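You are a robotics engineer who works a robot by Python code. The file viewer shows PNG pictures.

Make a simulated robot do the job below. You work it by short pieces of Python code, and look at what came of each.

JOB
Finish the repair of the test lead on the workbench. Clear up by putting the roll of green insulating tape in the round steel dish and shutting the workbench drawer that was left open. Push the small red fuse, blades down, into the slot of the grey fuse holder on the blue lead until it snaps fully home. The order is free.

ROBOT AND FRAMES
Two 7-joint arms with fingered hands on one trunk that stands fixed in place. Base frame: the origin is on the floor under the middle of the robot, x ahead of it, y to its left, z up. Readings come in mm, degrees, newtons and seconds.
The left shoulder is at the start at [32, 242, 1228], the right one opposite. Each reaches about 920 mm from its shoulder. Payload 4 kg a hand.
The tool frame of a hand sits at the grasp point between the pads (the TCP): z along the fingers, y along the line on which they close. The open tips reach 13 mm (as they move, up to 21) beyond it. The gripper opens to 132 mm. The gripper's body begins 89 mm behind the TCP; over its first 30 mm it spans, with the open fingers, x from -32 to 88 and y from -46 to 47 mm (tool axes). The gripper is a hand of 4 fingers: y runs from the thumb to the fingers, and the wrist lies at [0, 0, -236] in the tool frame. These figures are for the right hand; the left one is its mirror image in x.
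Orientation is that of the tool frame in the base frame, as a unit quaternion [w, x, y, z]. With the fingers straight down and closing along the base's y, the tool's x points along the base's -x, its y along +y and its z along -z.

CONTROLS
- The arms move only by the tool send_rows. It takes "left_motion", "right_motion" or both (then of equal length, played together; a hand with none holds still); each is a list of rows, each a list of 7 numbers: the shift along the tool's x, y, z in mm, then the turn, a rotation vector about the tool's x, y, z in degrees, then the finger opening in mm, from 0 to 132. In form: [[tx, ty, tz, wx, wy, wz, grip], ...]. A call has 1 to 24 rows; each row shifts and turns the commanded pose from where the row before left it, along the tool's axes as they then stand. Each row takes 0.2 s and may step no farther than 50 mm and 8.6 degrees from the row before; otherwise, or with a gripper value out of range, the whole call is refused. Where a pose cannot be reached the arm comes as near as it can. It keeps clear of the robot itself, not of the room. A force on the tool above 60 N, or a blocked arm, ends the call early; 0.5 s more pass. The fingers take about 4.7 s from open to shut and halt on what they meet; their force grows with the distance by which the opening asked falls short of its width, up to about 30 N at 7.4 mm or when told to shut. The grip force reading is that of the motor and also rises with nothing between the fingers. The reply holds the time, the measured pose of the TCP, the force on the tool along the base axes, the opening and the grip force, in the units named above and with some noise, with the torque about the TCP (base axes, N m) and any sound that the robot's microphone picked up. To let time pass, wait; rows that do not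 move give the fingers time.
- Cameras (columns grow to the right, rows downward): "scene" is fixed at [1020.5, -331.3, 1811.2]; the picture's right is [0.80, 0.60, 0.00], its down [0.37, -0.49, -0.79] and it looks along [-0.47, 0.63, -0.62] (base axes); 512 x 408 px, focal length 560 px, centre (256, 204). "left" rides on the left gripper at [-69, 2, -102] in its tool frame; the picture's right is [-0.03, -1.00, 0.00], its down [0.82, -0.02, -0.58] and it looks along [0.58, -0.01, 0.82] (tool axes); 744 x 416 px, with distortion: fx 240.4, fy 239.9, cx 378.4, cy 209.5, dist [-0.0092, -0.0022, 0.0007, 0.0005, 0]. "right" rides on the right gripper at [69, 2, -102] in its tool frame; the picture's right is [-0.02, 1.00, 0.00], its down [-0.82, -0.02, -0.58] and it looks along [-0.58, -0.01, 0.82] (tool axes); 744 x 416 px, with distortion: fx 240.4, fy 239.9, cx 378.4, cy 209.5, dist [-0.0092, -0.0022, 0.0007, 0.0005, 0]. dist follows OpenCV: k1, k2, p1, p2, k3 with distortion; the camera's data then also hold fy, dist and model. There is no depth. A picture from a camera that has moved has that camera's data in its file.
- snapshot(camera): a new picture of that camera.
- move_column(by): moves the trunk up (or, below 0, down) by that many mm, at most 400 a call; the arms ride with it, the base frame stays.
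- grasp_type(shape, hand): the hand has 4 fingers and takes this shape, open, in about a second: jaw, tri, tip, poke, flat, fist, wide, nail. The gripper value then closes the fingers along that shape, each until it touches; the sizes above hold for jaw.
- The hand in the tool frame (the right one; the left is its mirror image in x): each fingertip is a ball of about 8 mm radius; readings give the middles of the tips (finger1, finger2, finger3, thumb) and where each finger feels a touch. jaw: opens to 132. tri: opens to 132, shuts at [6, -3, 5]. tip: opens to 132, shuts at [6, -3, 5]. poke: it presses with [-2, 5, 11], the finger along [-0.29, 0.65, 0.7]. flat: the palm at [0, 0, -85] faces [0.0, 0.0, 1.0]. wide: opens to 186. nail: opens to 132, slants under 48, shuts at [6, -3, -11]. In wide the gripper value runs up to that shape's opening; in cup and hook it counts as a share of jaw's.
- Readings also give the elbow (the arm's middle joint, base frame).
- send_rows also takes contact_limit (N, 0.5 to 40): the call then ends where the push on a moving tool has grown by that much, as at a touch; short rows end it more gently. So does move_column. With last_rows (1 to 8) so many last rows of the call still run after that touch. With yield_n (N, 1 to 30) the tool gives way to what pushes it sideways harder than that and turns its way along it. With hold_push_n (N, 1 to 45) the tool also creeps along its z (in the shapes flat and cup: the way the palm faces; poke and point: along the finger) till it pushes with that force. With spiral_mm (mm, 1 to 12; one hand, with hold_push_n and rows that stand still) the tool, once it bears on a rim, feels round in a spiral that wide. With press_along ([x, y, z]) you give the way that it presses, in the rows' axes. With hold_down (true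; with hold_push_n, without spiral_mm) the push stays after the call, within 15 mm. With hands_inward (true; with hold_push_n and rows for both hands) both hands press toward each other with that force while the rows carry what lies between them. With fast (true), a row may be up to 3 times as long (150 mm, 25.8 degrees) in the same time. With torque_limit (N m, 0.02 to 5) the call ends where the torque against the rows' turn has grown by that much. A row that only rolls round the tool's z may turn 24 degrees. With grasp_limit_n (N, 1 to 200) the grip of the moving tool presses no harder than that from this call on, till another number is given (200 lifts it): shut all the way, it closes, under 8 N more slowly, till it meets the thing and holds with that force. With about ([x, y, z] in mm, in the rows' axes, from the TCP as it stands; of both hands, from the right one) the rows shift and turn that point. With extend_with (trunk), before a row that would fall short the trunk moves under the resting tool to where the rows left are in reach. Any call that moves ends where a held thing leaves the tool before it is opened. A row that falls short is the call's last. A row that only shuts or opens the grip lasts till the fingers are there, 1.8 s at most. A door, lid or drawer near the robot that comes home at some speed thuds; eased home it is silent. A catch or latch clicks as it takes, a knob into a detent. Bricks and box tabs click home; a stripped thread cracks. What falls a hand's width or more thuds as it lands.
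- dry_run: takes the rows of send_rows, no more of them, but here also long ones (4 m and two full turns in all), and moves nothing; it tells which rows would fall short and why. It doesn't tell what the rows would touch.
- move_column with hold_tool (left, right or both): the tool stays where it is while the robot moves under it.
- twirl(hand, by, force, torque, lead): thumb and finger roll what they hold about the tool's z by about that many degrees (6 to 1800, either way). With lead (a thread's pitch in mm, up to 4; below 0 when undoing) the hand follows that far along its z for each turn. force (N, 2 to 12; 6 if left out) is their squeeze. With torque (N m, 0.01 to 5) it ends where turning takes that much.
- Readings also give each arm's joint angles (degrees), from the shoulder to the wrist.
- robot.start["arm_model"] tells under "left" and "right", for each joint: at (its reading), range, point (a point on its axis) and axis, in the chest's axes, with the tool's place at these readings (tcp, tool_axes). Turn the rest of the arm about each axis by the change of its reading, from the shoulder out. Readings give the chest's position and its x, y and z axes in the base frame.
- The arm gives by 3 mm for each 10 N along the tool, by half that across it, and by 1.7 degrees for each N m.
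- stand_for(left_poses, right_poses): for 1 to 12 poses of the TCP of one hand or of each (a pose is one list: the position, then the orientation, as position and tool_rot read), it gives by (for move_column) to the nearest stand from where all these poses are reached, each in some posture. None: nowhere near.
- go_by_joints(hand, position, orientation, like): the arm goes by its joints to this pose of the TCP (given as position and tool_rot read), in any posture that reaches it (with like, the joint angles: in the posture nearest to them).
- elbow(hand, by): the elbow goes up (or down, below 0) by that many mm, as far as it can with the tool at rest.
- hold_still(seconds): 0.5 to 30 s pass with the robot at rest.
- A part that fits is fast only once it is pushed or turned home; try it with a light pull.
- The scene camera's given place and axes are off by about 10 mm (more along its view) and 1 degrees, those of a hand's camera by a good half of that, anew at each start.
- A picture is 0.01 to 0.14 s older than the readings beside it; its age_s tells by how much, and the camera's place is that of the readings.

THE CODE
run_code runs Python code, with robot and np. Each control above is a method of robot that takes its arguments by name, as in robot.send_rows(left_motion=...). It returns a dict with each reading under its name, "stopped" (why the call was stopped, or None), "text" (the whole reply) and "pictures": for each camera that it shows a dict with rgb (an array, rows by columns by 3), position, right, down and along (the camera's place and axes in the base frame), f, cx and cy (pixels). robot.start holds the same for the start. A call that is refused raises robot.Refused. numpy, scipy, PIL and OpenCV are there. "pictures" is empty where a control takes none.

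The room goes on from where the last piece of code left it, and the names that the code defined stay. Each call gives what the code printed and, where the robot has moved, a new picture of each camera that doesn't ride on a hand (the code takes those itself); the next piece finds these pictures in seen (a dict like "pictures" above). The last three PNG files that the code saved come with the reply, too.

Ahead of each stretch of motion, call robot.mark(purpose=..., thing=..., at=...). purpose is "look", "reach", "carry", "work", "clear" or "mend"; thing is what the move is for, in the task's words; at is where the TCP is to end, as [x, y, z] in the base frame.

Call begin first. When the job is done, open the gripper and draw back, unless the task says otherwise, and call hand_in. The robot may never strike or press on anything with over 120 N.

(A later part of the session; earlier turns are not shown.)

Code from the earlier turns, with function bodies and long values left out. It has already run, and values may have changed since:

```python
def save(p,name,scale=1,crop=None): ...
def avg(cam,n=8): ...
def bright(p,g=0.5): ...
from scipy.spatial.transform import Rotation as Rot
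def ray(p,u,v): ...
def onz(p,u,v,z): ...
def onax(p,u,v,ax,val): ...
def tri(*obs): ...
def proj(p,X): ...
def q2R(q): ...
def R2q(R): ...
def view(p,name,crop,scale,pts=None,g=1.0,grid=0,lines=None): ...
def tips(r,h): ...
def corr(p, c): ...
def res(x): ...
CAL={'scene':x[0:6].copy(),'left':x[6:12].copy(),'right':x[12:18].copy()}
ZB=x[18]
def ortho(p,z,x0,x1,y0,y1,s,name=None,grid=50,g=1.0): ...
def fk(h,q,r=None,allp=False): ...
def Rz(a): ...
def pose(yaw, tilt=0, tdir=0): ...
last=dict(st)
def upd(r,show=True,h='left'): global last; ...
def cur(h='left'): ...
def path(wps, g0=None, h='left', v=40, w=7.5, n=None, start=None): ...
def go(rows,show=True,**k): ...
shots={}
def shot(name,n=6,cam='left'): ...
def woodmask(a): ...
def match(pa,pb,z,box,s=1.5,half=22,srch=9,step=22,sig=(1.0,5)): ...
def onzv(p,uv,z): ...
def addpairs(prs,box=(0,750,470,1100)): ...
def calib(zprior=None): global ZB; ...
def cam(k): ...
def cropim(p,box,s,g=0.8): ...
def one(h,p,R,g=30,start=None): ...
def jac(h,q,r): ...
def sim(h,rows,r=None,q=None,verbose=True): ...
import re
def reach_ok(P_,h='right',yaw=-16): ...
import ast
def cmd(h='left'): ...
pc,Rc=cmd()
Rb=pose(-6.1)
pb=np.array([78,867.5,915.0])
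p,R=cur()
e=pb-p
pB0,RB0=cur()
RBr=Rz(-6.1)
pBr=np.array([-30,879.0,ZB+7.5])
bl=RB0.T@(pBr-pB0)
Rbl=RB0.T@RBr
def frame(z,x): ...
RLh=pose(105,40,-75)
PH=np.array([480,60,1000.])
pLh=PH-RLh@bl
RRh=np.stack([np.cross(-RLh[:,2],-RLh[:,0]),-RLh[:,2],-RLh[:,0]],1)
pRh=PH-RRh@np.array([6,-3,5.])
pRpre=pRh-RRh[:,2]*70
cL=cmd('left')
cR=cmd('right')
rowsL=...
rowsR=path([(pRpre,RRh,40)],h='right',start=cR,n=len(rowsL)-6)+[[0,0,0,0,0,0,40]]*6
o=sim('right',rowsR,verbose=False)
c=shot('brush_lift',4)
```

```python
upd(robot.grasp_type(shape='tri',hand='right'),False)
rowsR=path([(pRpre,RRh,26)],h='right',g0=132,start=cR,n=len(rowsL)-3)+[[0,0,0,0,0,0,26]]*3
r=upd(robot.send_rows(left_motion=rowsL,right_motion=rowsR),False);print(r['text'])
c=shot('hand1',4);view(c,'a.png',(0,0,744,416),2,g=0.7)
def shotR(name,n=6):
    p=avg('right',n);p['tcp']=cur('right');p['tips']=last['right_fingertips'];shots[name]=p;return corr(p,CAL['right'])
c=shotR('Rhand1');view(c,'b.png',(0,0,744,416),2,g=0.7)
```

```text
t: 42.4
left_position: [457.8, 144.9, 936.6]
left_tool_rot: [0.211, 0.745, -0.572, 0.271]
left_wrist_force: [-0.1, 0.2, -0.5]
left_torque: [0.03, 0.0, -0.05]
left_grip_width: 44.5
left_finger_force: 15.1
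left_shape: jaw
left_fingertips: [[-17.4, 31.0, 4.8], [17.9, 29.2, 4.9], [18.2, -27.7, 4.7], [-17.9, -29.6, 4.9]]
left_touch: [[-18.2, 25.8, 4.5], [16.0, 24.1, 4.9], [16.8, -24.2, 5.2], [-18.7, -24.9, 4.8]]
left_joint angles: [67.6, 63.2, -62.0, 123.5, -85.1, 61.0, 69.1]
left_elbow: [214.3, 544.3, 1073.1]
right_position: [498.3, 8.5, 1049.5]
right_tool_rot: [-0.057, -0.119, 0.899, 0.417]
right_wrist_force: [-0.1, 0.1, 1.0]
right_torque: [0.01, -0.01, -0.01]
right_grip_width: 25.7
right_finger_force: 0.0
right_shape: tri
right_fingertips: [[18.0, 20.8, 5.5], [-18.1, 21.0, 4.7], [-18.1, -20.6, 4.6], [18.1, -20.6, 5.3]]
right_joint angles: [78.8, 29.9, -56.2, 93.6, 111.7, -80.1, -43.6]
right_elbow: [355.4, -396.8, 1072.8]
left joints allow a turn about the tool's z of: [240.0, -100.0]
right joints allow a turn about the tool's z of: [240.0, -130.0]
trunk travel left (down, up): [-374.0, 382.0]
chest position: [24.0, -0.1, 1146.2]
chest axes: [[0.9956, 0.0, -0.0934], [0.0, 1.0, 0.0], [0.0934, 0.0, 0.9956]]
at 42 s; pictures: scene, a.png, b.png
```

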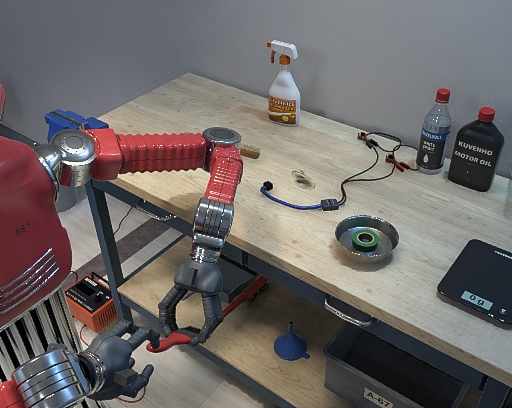

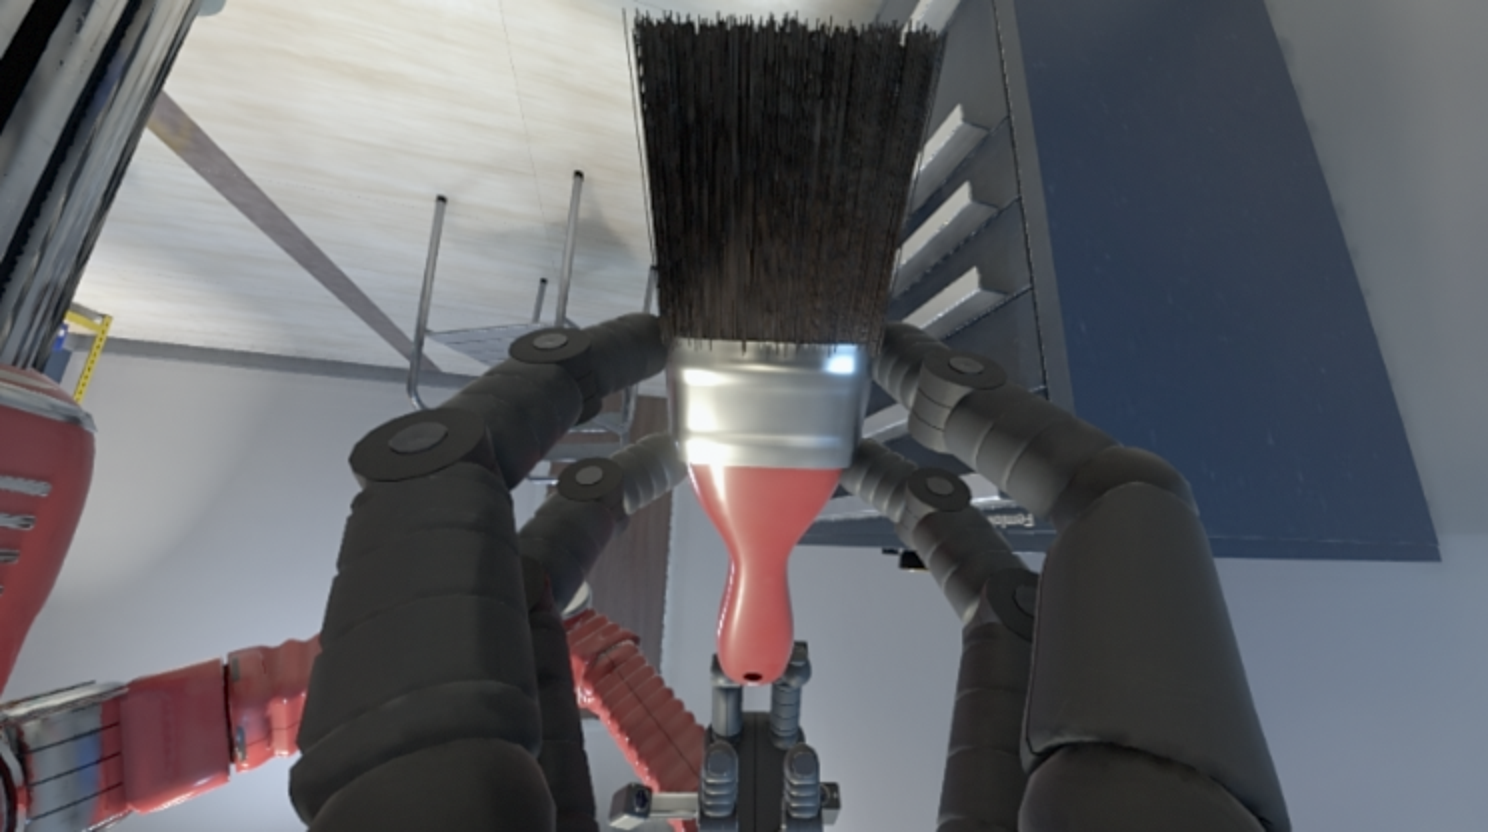

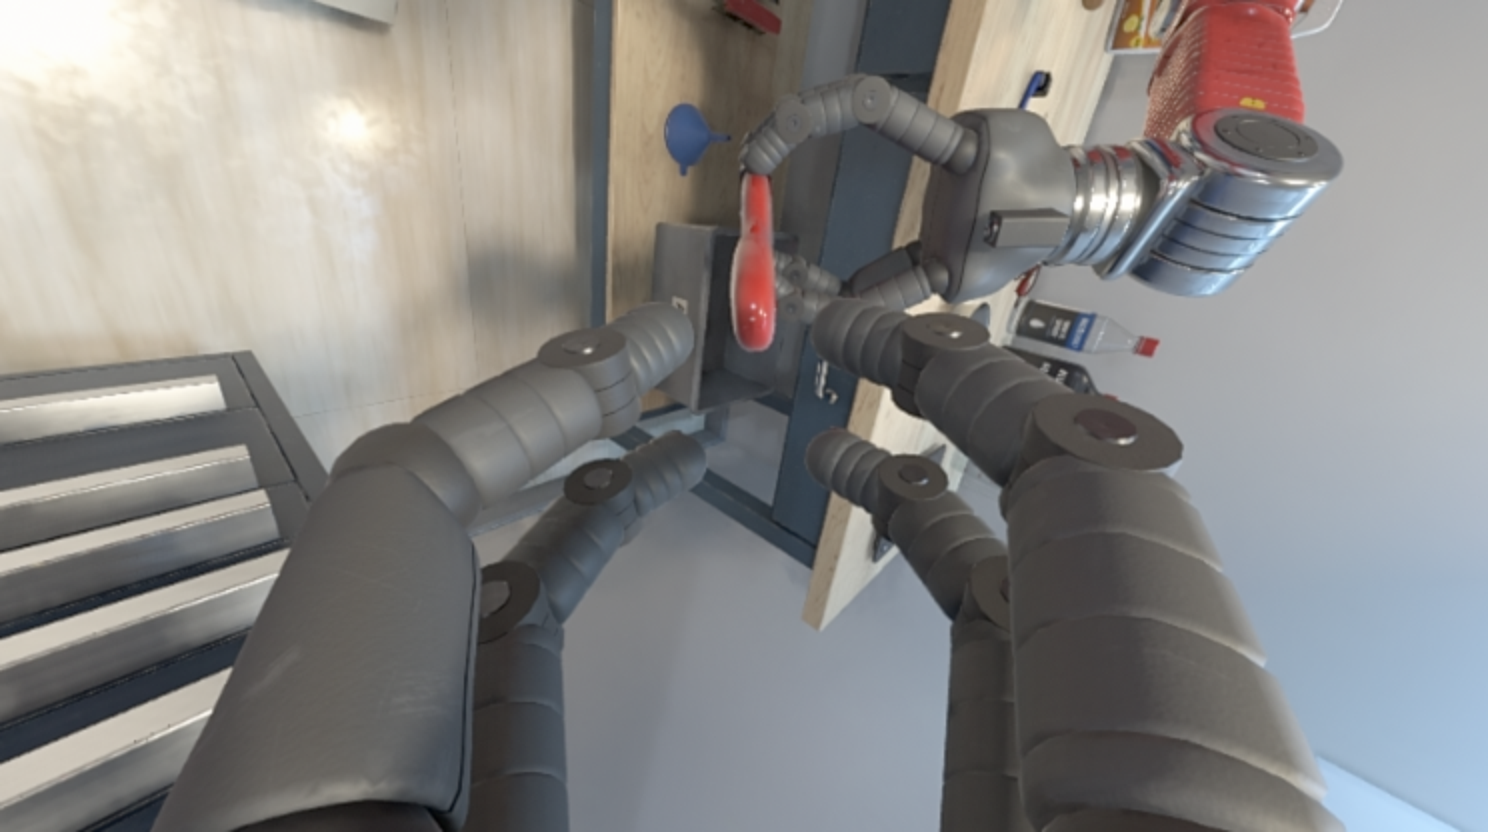

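```python
pL,RL=cur();pR,RR=cur('right')
def brushpts(pL,RL): return pL+RL@bl,RL@Rbl
pb_,Rb_=brushpts(pL,RL)
print('belly in right tool',RR.T@(pb_-pR),(RR.T@Rb_).round(3).tolist())
cRr=corr(shots['Rhand1'],CAL['right'])
ax=[pb_+Rb_[:,0]*t for t in (-30,-21,0,52,94)]
view(cRr,'a.png',(300,40,480,250),6,proj(cRr,np.array(ax+list(tips(last,'right'))+list(tips(last,'left')))),0.8,20)
sc=corr(avg('scene'),CAL['scene'])
view(sc,'b.png',(110,300,230,400),10,proj(sc,np.array(ax+list(tips(last,'right'))+list(tips(last,'left')))),0.6,20)
cL_=cam('hand1');view(cL_,'c.png',(320,250,440,416),7,proj(cL_,np.array(ax+list(tips(last,'right')))),0.7,20)
```

```text
belly in right tool [ 4.4 -3.6 72.3] [[-0.006, 1.0, -0.002], [0.003, 0.002, 1.0], [1.0, 0.006, -0.003]]
at 42 s; pictures: a.png, b.png, c.png
```

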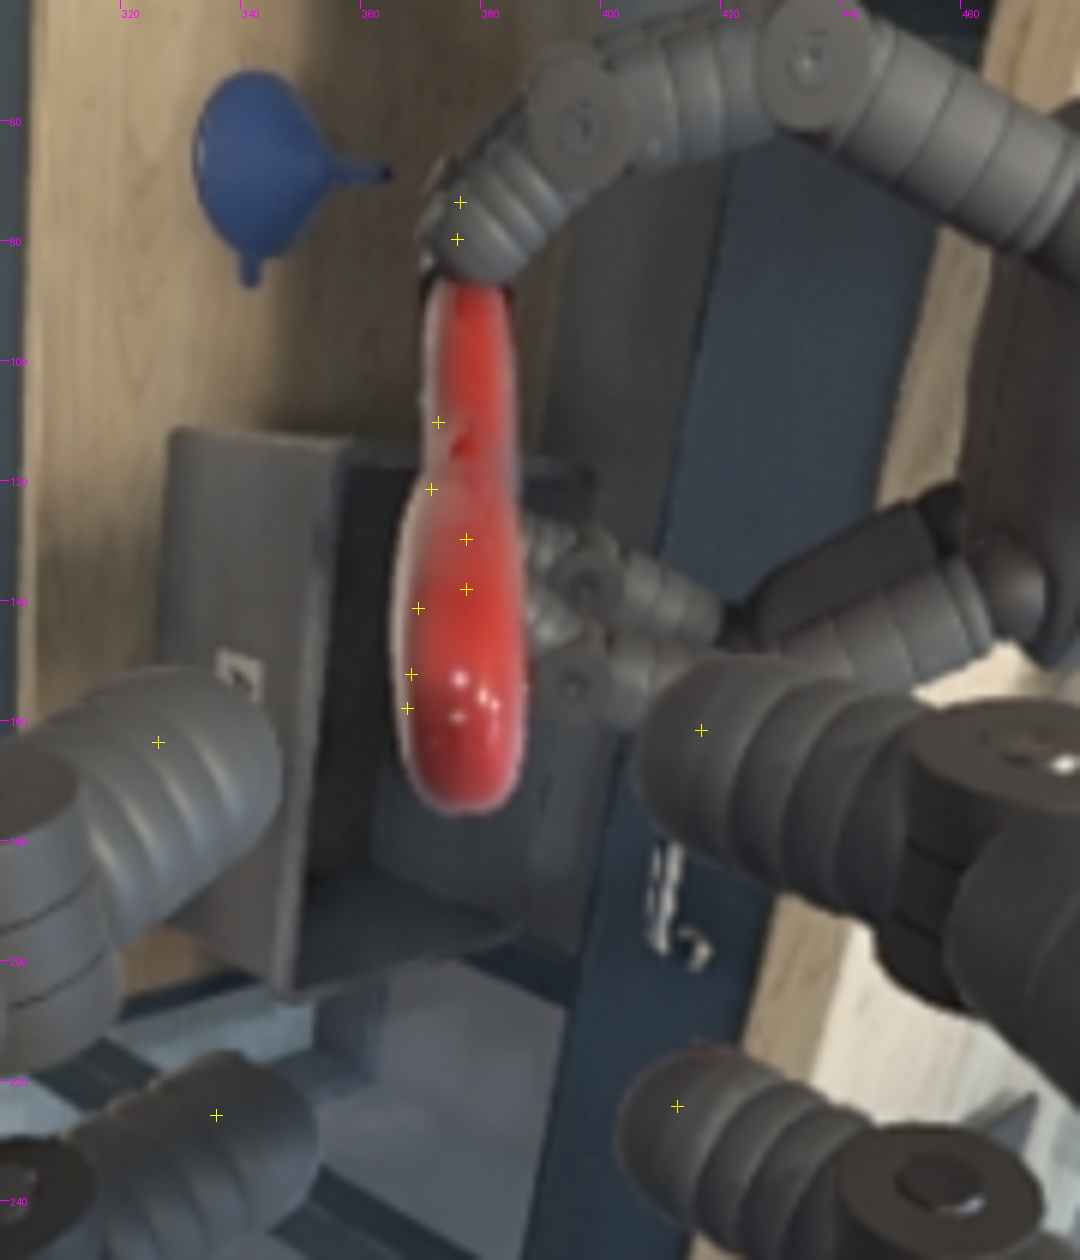

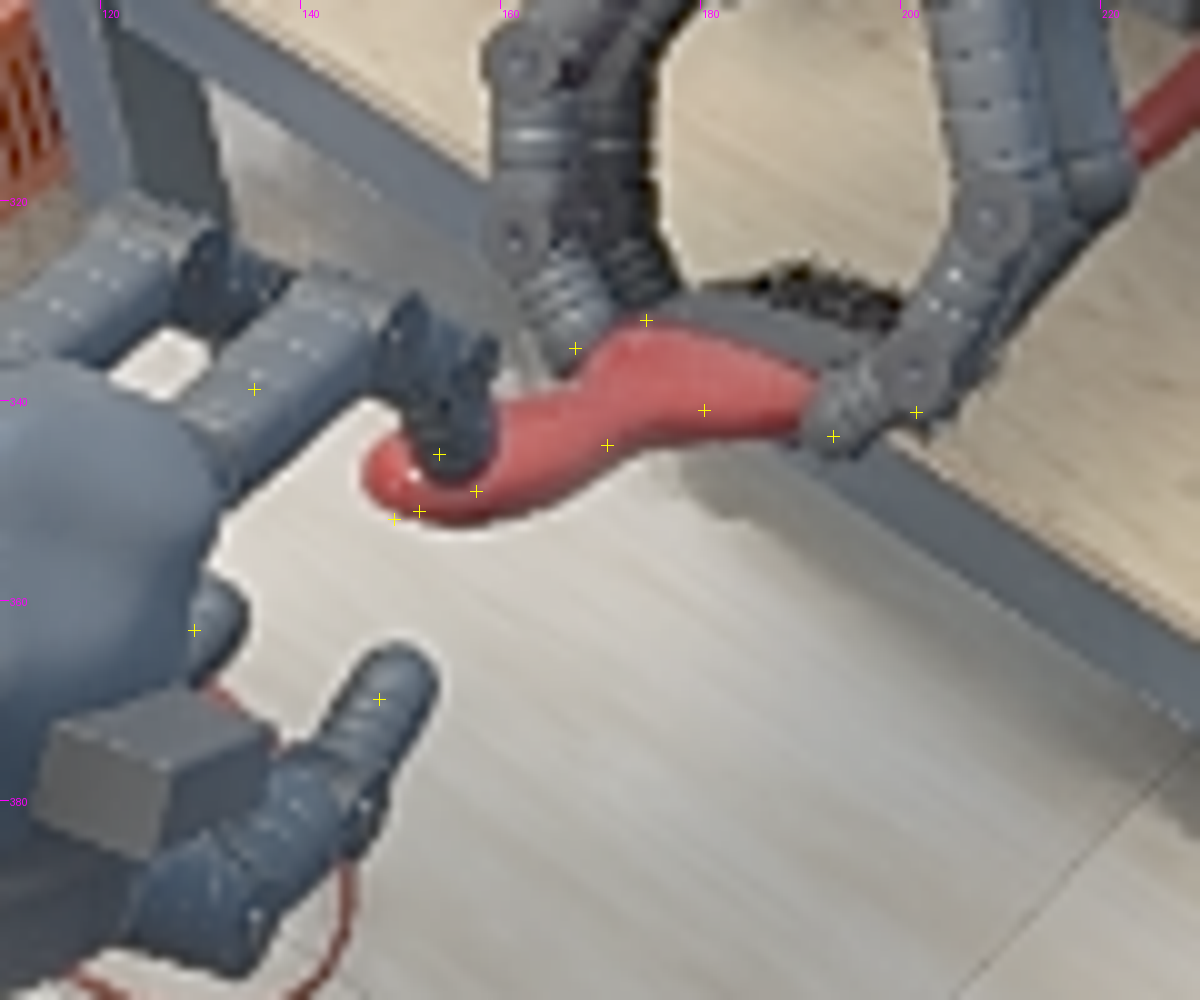

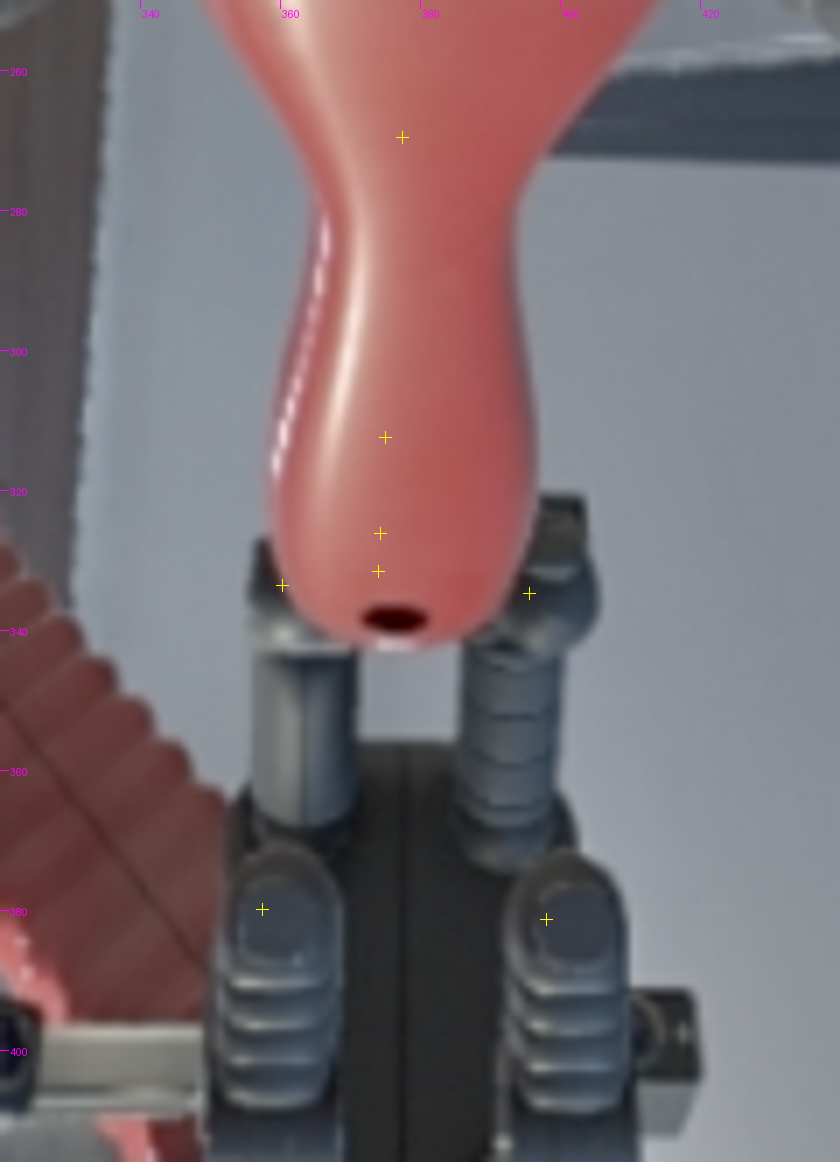

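```python
def goR(rows,show=True,**k): return upd(robot.send_rows(right_motion=rows,**k),show,'right')
dv=np.array([-13.6,-1.7,70.])
robot.mark(purpose='reach',thing='paint brush handle',at=(pR+RR@dv).tolist())
goR([[-4,-.5,8,0,0,0,26],[-6.6,-.8,18,0,0,0,26],[-3,-.4,20,0,0,0,26],[0,0,16,0,0,0,26],[0,0,8,0,0,0,26]],False)
pL,RL=cur();pR,RR=cur('right');pb_,Rb_=brushpts(pL,RL);b=RR.T@(pb_-pR);print('belly in right tool',b)
if abs(b[0]-18)<2.5:
    r=goR([[0,0,0,0,0,0,0]],False,grasp_limit_n=28);print(r['text'])
c=shot('hand2',4);view(c,'a.png',(280,230,480,416),5,g=0.7)
c=shotR('Rhand2');view(c,'b.png',(0,0,744,416),2,g=0.7)
```

```text
belly in right tool [20.6 -2.1  1. ]
at 44 s; pictures: scene, a.png, b.png
```

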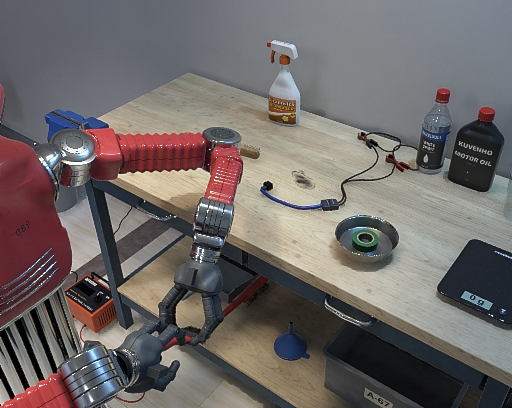

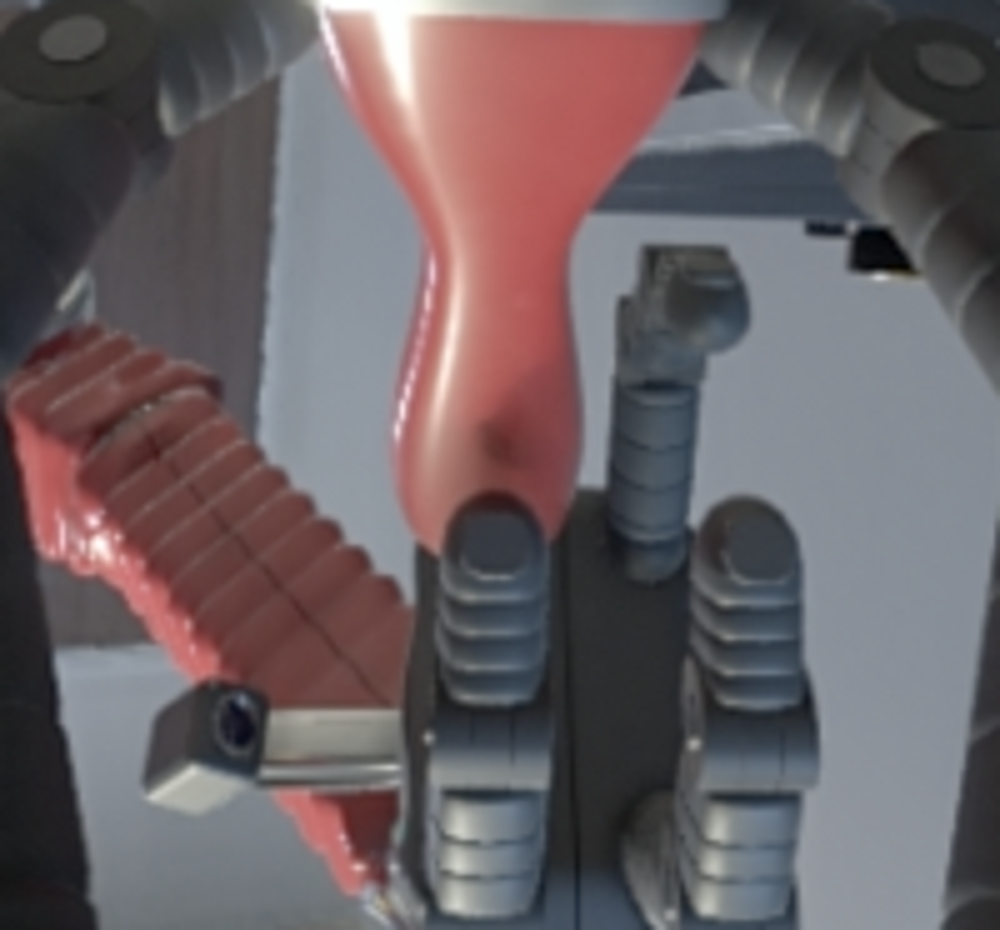

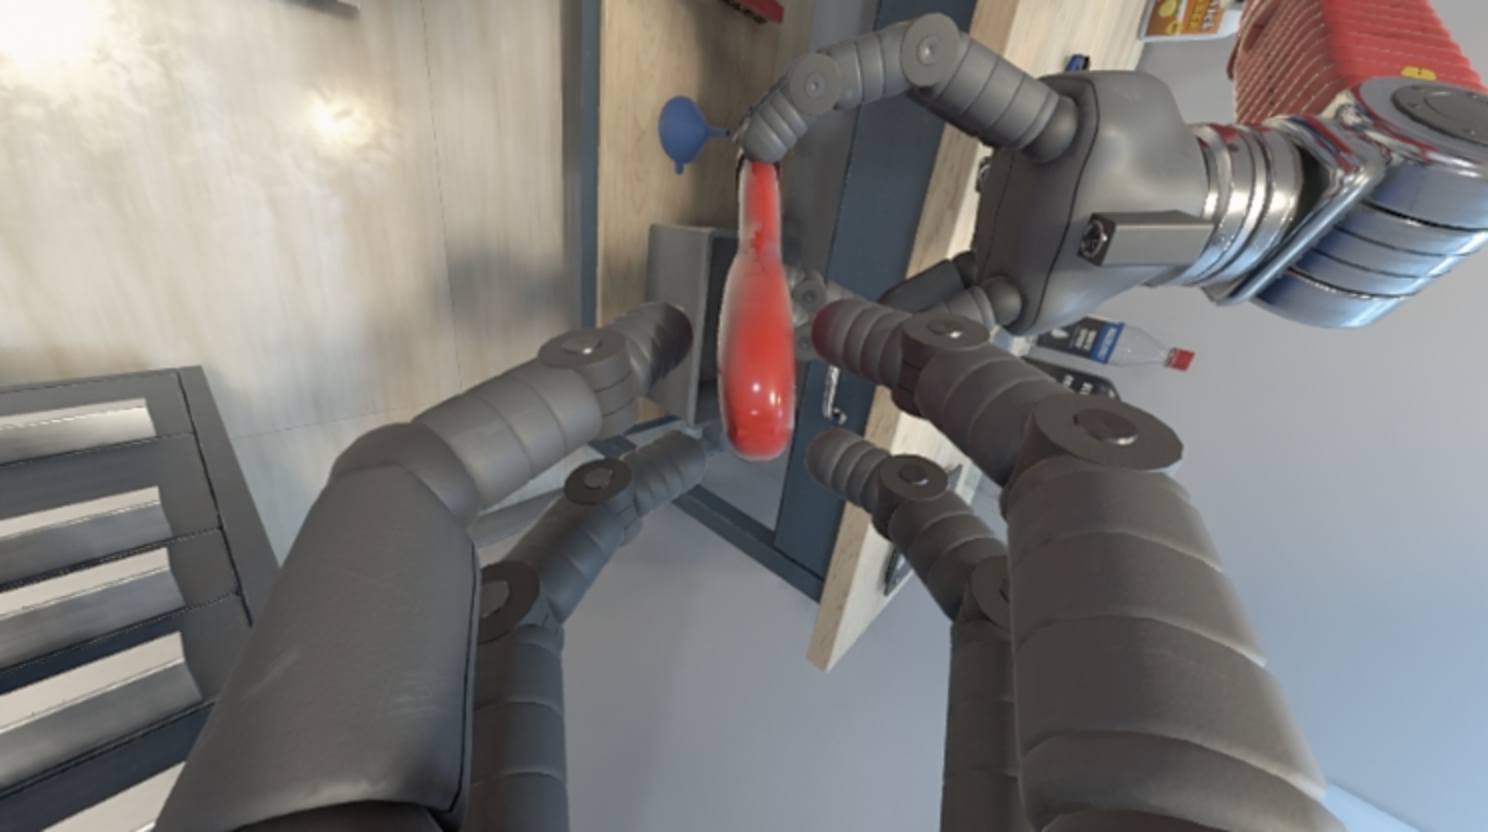

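```python
r=goR([[1.6,0.8,0,0,0,0,20],[0,0,0,0,0,0,0],[0,0,0,0,0,0,0]],False,grasp_limit_n=28);print(r['text'])
c=shot('hand3',4);view(c,'a.png',(280,230,480,416),5,g=0.7)
c=shotR('Rhand3');view(c,'b.png',(0,0,744,416),2,g=0.7)
```

```text
t: 45.8
left_position: [457.9, 144.6, 936.8]
left_tool_rot: [0.211, 0.745, -0.572, 0.272]
left_wrist_force: [0.0, -1.1, 1.2]
left_mean force: [0.35, -0.95, -0.12]
left_torque: [0.03, -0.02, 0.01]
left_grip_width: 44.5
left_finger_force: 14.9
left_shape: jaw
left_fingertips: [[-17.4, 31.0, 4.8], [17.9, 29.2, 4.9], [18.2, -27.7, 4.7], [-17.9, -29.6, 4.9]]
left_touch: [[-17.9, 25.5, 4.5], [15.9, 23.3, 5.0], [16.7, -23.4, 5.5], [-17.7, -24.7, 4.9]]
left_joint angles: [67.6, 63.1, -62.1, 123.5, -85.2, 61.0, 69.2]
left_elbow: [212.4, 544.7, 1072.6]
right_position: [498.2, 63.0, 1003.0]
right_tool_rot: [-0.057, -0.119, 0.899, 0.417]
right_wrist_force: [-1.0, 0.6, -0.2]
right_mean force: [-0.21, 1.69, -0.24]
right_torque: [0.03, 0.0, -0.06]
right_grip_width: 8.3
right_finger_force: 28.1
right_shape: tri
right_fingertips: [[18.4, 12.0, 4.1], [-17.5, 5.6, 3.7], [-18.0, -4.6, 4.4], [18.0, -11.7, 4.7]]
right_touch: [[19.1, 6.9, 4.5], -, -, [18.1, -7.5, 3.5]]
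right_joint angles: [76.0, 24.1, -60.6, 91.8, 106.2, -74.3, -43.5]
right_elbow: [364.6, -363.7, 1050.4]
right joints allow a turn about the tool's z of: [250.0, -130.0]
trunk travel left (down, up): [-374.0, 382.0]
chest position: [23.9, -0.1, 1146.9]
chest axes: [[0.9957, 0.0, -0.093], [0.0, 1.0, 0.0], [0.093, 0.0, 0.9957]]
at 46 s; pictures: scene, a.png, b.png
```

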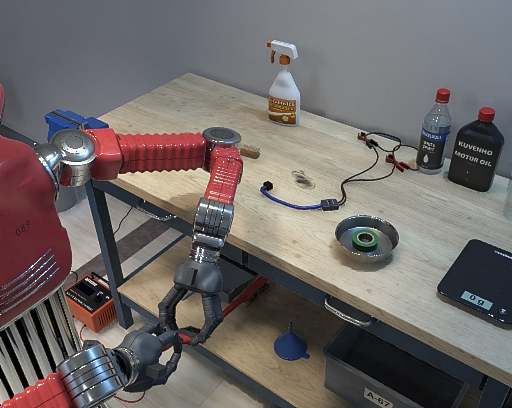

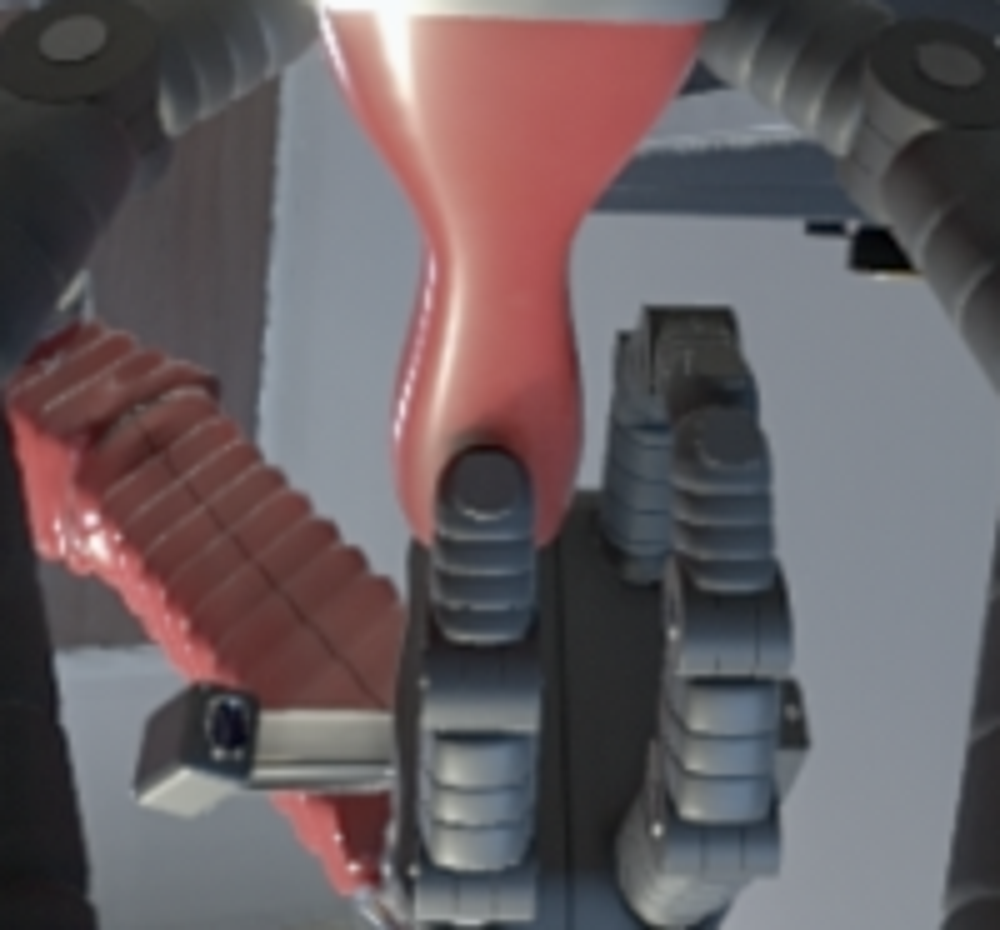

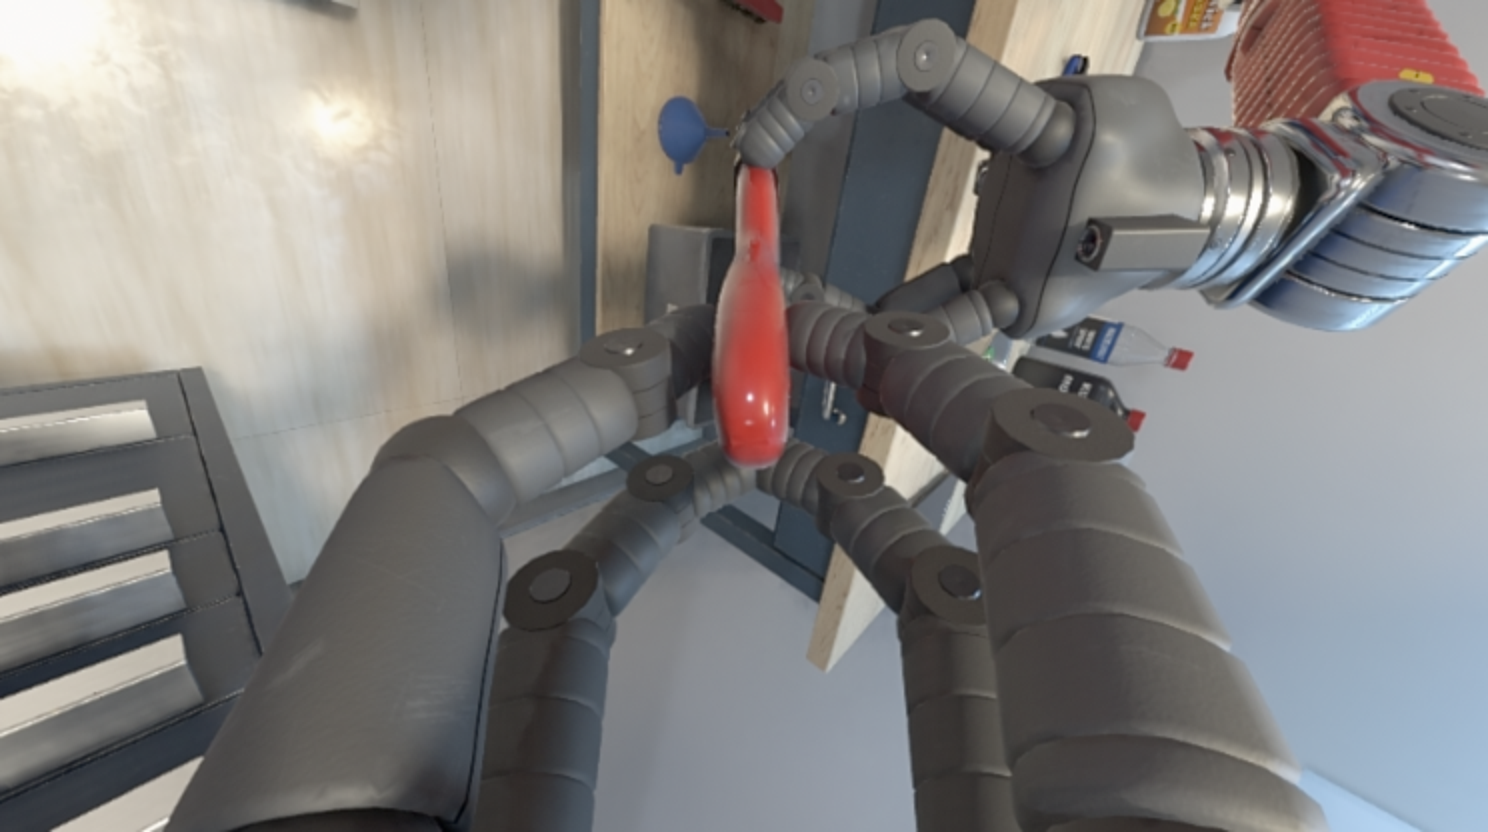

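```python
HL=cur();HR=cur('right');qHL=last['left_joint angles'];qHR=last['right_joint angles']
robot.mark(purpose='clear',thing='paint brush',at=(HL[0]-HL[1][:,2]*50).tolist())
r=go([[0,0,0,0,0,0,62]],False);print(r['text'])
c=shot('hand4',4);view(c,'a.png',(0,0,744,416),2,g=0.7)
c=shotR('Rhand4');view(c,'b.png',(0,0,744,416),2,g=0.7)
```

```text
t: 47.2
left_position: [457.8, 145.1, 936.6]
left_tool_rot: [0.211, 0.745, -0.572, 0.271]
left_wrist_force: [-0.1, -1.2, 0.2]
left_mean force: [0.15, -0.63, 0.15]
left_torque: [-0.01, 0.01, -0.01]
left_grip_width: 62.5
left_finger_force: 0.1
left_shape: jaw
left_fingertips: [[-18.2, 39.6, 4.7], [18.0, 39.5, 5.1], [18.8, -40.0, 5.2], [-18.3, -39.2, 4.9]]
left_joint angles: [67.5, 63.2, -62.1, 123.4, -85.1, 60.9, 69.1]
left_elbow: [211.2, 545.6, 1073.7]
right_position: [498.3, 62.6, 1003.6]
right_tool_rot: [-0.057, -0.119, 0.9, 0.416]
right_wrist_force: [-0.2, 1.1, -0.2]
right_mean force: [-0.13, 0.76, -0.09]
right_torque: [-0.05, 0.0, 0.0]
right_grip_width: 8.3
right_finger_force: 27.6
right_shape: tri
right_fingertips: [[18.4, 12.0, 4.1], [-17.5, 5.6, 3.7], [-18.0, -4.6, 4.4], [18.0, -11.7, 4.7]]
right_touch: [[18.5, 8.5, 3.7], -, -, [18.5, -7.7, 4.3]]
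right_joint angles: [76.1, 24.1, -60.6, 91.8, 106.2, -74.4, -43.5]
right_elbow: [364.6, -363.7, 1050.4]
left joints allow a turn about the tool's z of: [240.0, -100.0]
trunk travel left (down, up): [-374.0, 382.0]
chest position: [23.9, -0.1, 1146.9]
chest axes: [[0.9957, 0.0, -0.093], [0.0, 1.0, 0.0], [0.093, 0.0, 0.9957]]
at 47 s; pictures: scene, a.png, b.png
```

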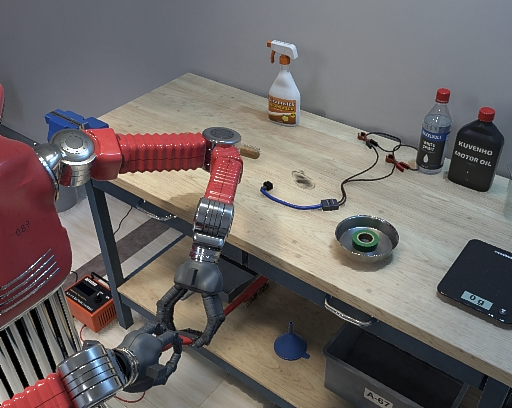

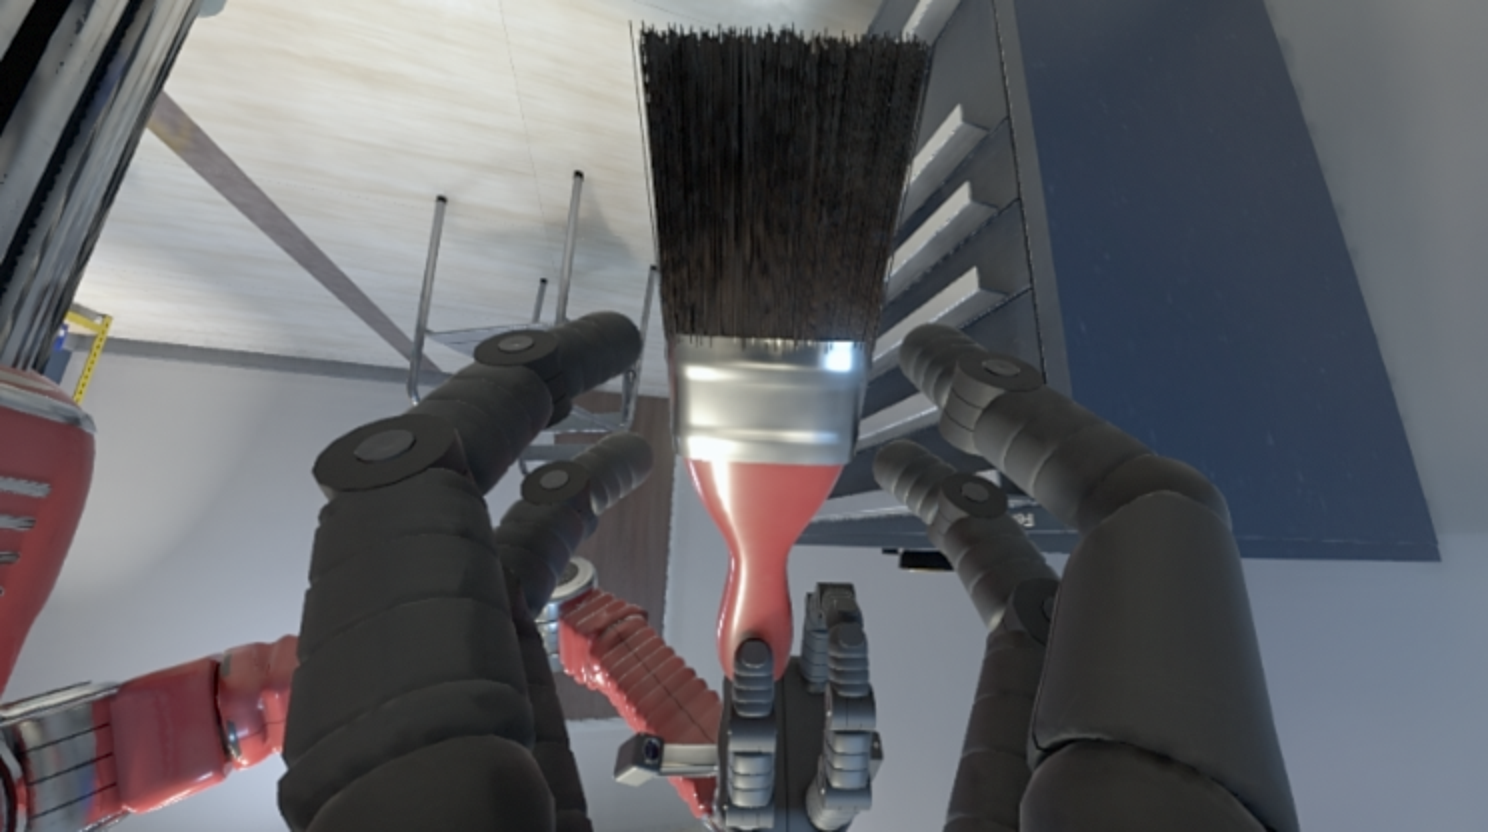

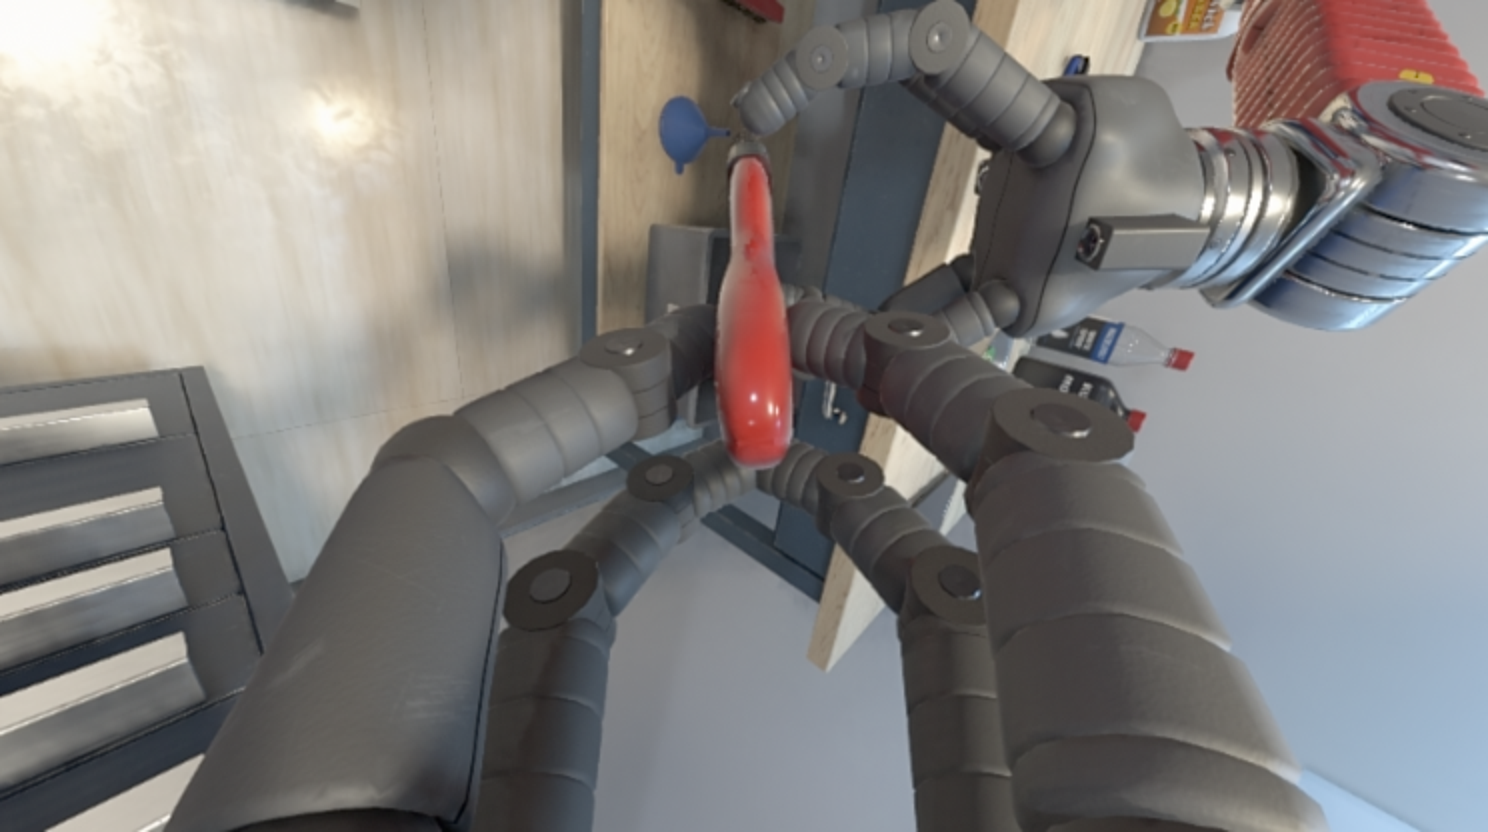

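```python
cL=cmd('left');cR=cmd('right')
def poseB(tilt,td): return pose(td-90,tilt,td)
RLp=pose(90,42,-5)
wl=[(cL[0]-cL[1][:,2]*22,cL[1],62),([540,150,920],pose(100,35,-50),55),([625,160,770],pose(92,38,-15),45),([560,155,520],RLp,36)]
wr=[(cR[0]-cR[1][:,1]*18-cR[1][:,2]*10,cR[1],0),([500,-70,950],poseB(36,85),0),([510,-240,800],poseB(26,30),0),([535,-385,650],poseB(36,-18),0)]
rowsR=path(wr,h='right',g0=0,start=cR,v=32);rowsL=path(wl,start=cL,n=len(rowsR))
print(len(rowsL),len(rowsR))
o=sim('left',rowsL,verbose=False);print([(e.round().tolist(),round(np.hypot(max(468-e[1],0),max(e[2]-900,0)))) for _,e,_ in o],o[-1]);o=sim('right',rowsR,verbose=False);print(o[-1])
print(robot.dry_run(left_motion=rowsL[:24],right_motion=rowsR[:24])['text'])
# brush against the left fingers in the first rows
def roll(start,rows):
    p,R=start;out=[]
    for r_ in rows: p=p+R@np.array(r_[:3]);R=R@Rot.from_rotvec(np.radians(r_[3:6])).as_matrix();out.append((p,R))
    return out
for (a,A),(b,B_) in list(zip(roll(cL,rowsL),roll(cR,rowsR)))[:5]: print(A.T@(b+B_@[18,-4,110]-a),A.T@(b+B_@[18,-8,195]-a))
print(max((b+B_@[18,-8,195])[0] for b,B_ in roll(cR,rowsR)))
```

```text
19 19
[([206.0, 551.0, 1080.0], 180), ([205.0, 552.0, 1084.0], 184), ([224.0, 540.0, 1079.0], 179), ([247.0, 523.0, 1071.0], 171), ([261.0, 510.0, 1065.0], 165), ([271.0, 500.0, 1057.0], 157), ([278.0, 489.0, 1046.0], 146), ([284.0, 477.0, 1034.0], 134), ([287.0, 467.0, 1019.0], 119), ([287.0, 457.0, 1004.0], 105), ([285.0, 450.0, 990.0], 92), ([282.0, 442.0, 976.0], 80), ([278.0, 434.0, 961.0], 70), ([272.0, 425.0, 946.0], 63), ([320.0, 406.0, 996.0], 115), ([206.0, 508.0, 977.0], 77), ([209.0, 482.0, 945.0], 45), ([178.0, 120.0, 842.0], 348), ([312.0, 120.0, 950.0], 352)] (array([  63.5,  -23. ,  147. ,   52.8, -164. ,   29.2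, -154.3]), array([311.7, 119.5, 949.6]), np.float64(59.150177947360234))
(array([ 38. ,  58.2, -67.1, 101.1,  17.7, -56.7,  79.1]), array([ 166.8, -528.2,  976. ]), np.float64(5.688705603795498e-09))
left hand would fall short: row 16, 17, 18, 19 (row 16: joint 5 at its end (1 is at the shoulder); short by 35.0 mm and 2.0 degrees; another posture of the arm reaches the last pose; with extend_with the robot looks for a place from which the rows are in reach)
left fingertips at the last pose, as now bent (base frame): [[534.0, 171.0, 489.0], [533.0, 135.0, 491.0], [592.0, 137.0, 544.0], [592.0, 173.0, 541.0]]
right fingertips at the last pose, as now bent (base frame): [[551.0, -371.0, 653.0], [535.0, -404.0, 649.0], [527.0, -401.0, 643.0], [533.0, -365.0, 639.0]]
[10.7  0.  36.7] [-74.3   0.1  40.7]
[22.6  6.  66.2] [-62.    5.6  74.6]
[43.  37.8 83.7] [-39.9  38.5 102.6]
[70.2 78.8 87.2] [ -9.5  82.2 116.6]
[104.6 107.9  87.8] [ 29.6 115.1 127.4]
643.4152527275132
at 47 s; pictures: scene
```

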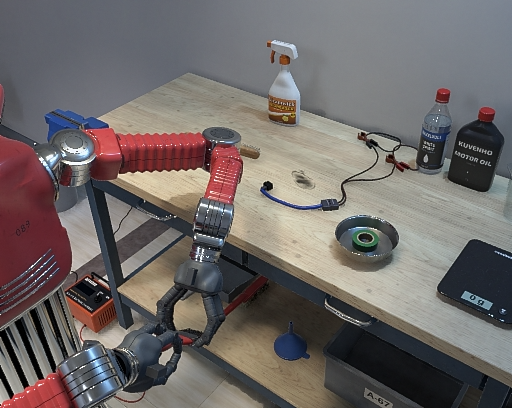

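```python
RLp=pose(105,10,-75)
wl=[(cL[0]-cL[1][:,2]*22,cL[1],62),([530,150,925],pose(105,30,-75),55),([605,85,790],RLp,36)]
rowsR=path(wr,h='right',g0=0,start=cR,v=32);rowsL=path(wl,start=cL,n=len(rowsR))
o=sim('left',rowsL,verbose=False);print([(e.round().tolist(),round(np.hypot(max(468-e[1],0),max(e[2]-900,0)))) for _,e,_ in o][::3],o[-1])
d=robot.dry_run(left_motion=rowsL,right_motion=rowsR)['text'];print(d)
for (a,A),(b,B_) in list(zip(roll(cL,rowsL),roll(cR,rowsR)))[:4]: print(A.T@(b+B_@[18,-4,110]-a),A.T@(b+B_@[18,-8,195]-a))
if 'every row is in reach' in d:
    robot.mark(purpose='reach',thing='small red fuse, with the paint brush',at=[665,-425,150])
    r=upd(robot.send_rows(left_motion=rowsL,right_motion=rowsR),False);print(r['text'])
    c=shot('wait1',4);view(c,'a.png',(0,0,744,416),2,g=0.7)
    c=shotR('R1');view(c,'b.png',(0,0,744,416),2,g=0.7)
```

```text
[([209.0, 548.0, 1077.0], 177), ([222.0, 541.0, 1081.0], 181), ([271.0, 504.0, 1073.0], 173), ([302.0, 472.0, 1070.0], 170), ([330.0, 434.0, 1063.0], 167), ([352.0, 391.0, 1054.0], 172), ([363.0, 357.0, 1044.0], 182)] (array([  76.6,   23.8,  -79.7,   75.6, -102.7,   79. ,   65.2]), array([ 362.9,  357. , 1043.9]), np.float64(5.76094138171239e-09))
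every row is in reach
left fingertips at the last pose, as now bent (base frame): [[563.0, 91.0, 782.0], [572.0, 56.0, 788.0], [648.0, 77.0, 788.0], [638.0, 111.0, 782.0]]
right fingertips at the last pose, as now bent (base frame): [[551.0, -371.0, 653.0], [535.0, -404.0, 649.0], [527.0, -401.0, 643.0], [533.0, -365.0, 639.0]]
[10.7 -0.2 29.4] [-74.3  -0.1  33.4]
[21.6  1.7 66.4] [-63.2  -0.7  73.1]
[ 39.7   7.2 102.5] [-43.7  -0.1 117.3]
[ 60.1  22.1 131.8] [-20.8  10.3 155.6]
t: 51.6
left_position: [602.9, 85.3, 791.1]
left_tool_rot: [0.053, 0.79, -0.608, 0.069]
left_wrist_force: [0.1, 0.0, -0.1]
left_torque: [0.01, -0.02, 0.0]
left_grip_width: 37.1
left_finger_force: 0.0
left_shape: jaw
left_fingertips: [[-18.1, 26.6, 5.5], [18.6, 25.3, 4.9], [17.9, -26.2, 5.2], [-18.0, -26.0, 5.0]]
left_joint angles: [76.2, 23.9, -78.8, 76.2, -103.6, 79.8, 65.2]
left_elbow: [363.7, 355.9, 1043.2]
right_position: [535.3, -383.2, 649.5]
right_tool_rot: [0.248, 0.769, 0.56, 0.182]
right_wrist_force: [0.6, -0.3, -0.6]
right_torque: [-0.02, 0.04, -0.02]
right_grip_width: 8.3
right_finger_force: 28.1
right_shape: tri
right_fingertips: [[18.4, 12.0, 4.1], [-17.5, 5.6, 3.7], [-18.0, -4.6, 4.4], [18.0, -11.2, 3.4]]
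right_touch: [[18.4, 8.5, 3.5], -, -, [17.7, -7.1, 3.2]]
right_joint angles: [37.5, 58.3, -66.8, 101.3, 18.0, -56.3, 79.1]
right_elbow: [166.4, -528.1, 974.8]
left joints allow a turn about the tool's z of: [230.0, -110.0]
right joints allow a turn about the tool's z of: [180.0, -300.0]
trunk travel left (down, up): [-374.0, 382.0]
chest position: [23.9, -0.0, 1146.7]
chest axes: [[0.9957, 0.0, -0.0931], [-0.0001, 1.0, -0.0001], [0.0931, 0.0001, 0.9957]]
at 52 s; pictures: scene, a.png, b.png
```

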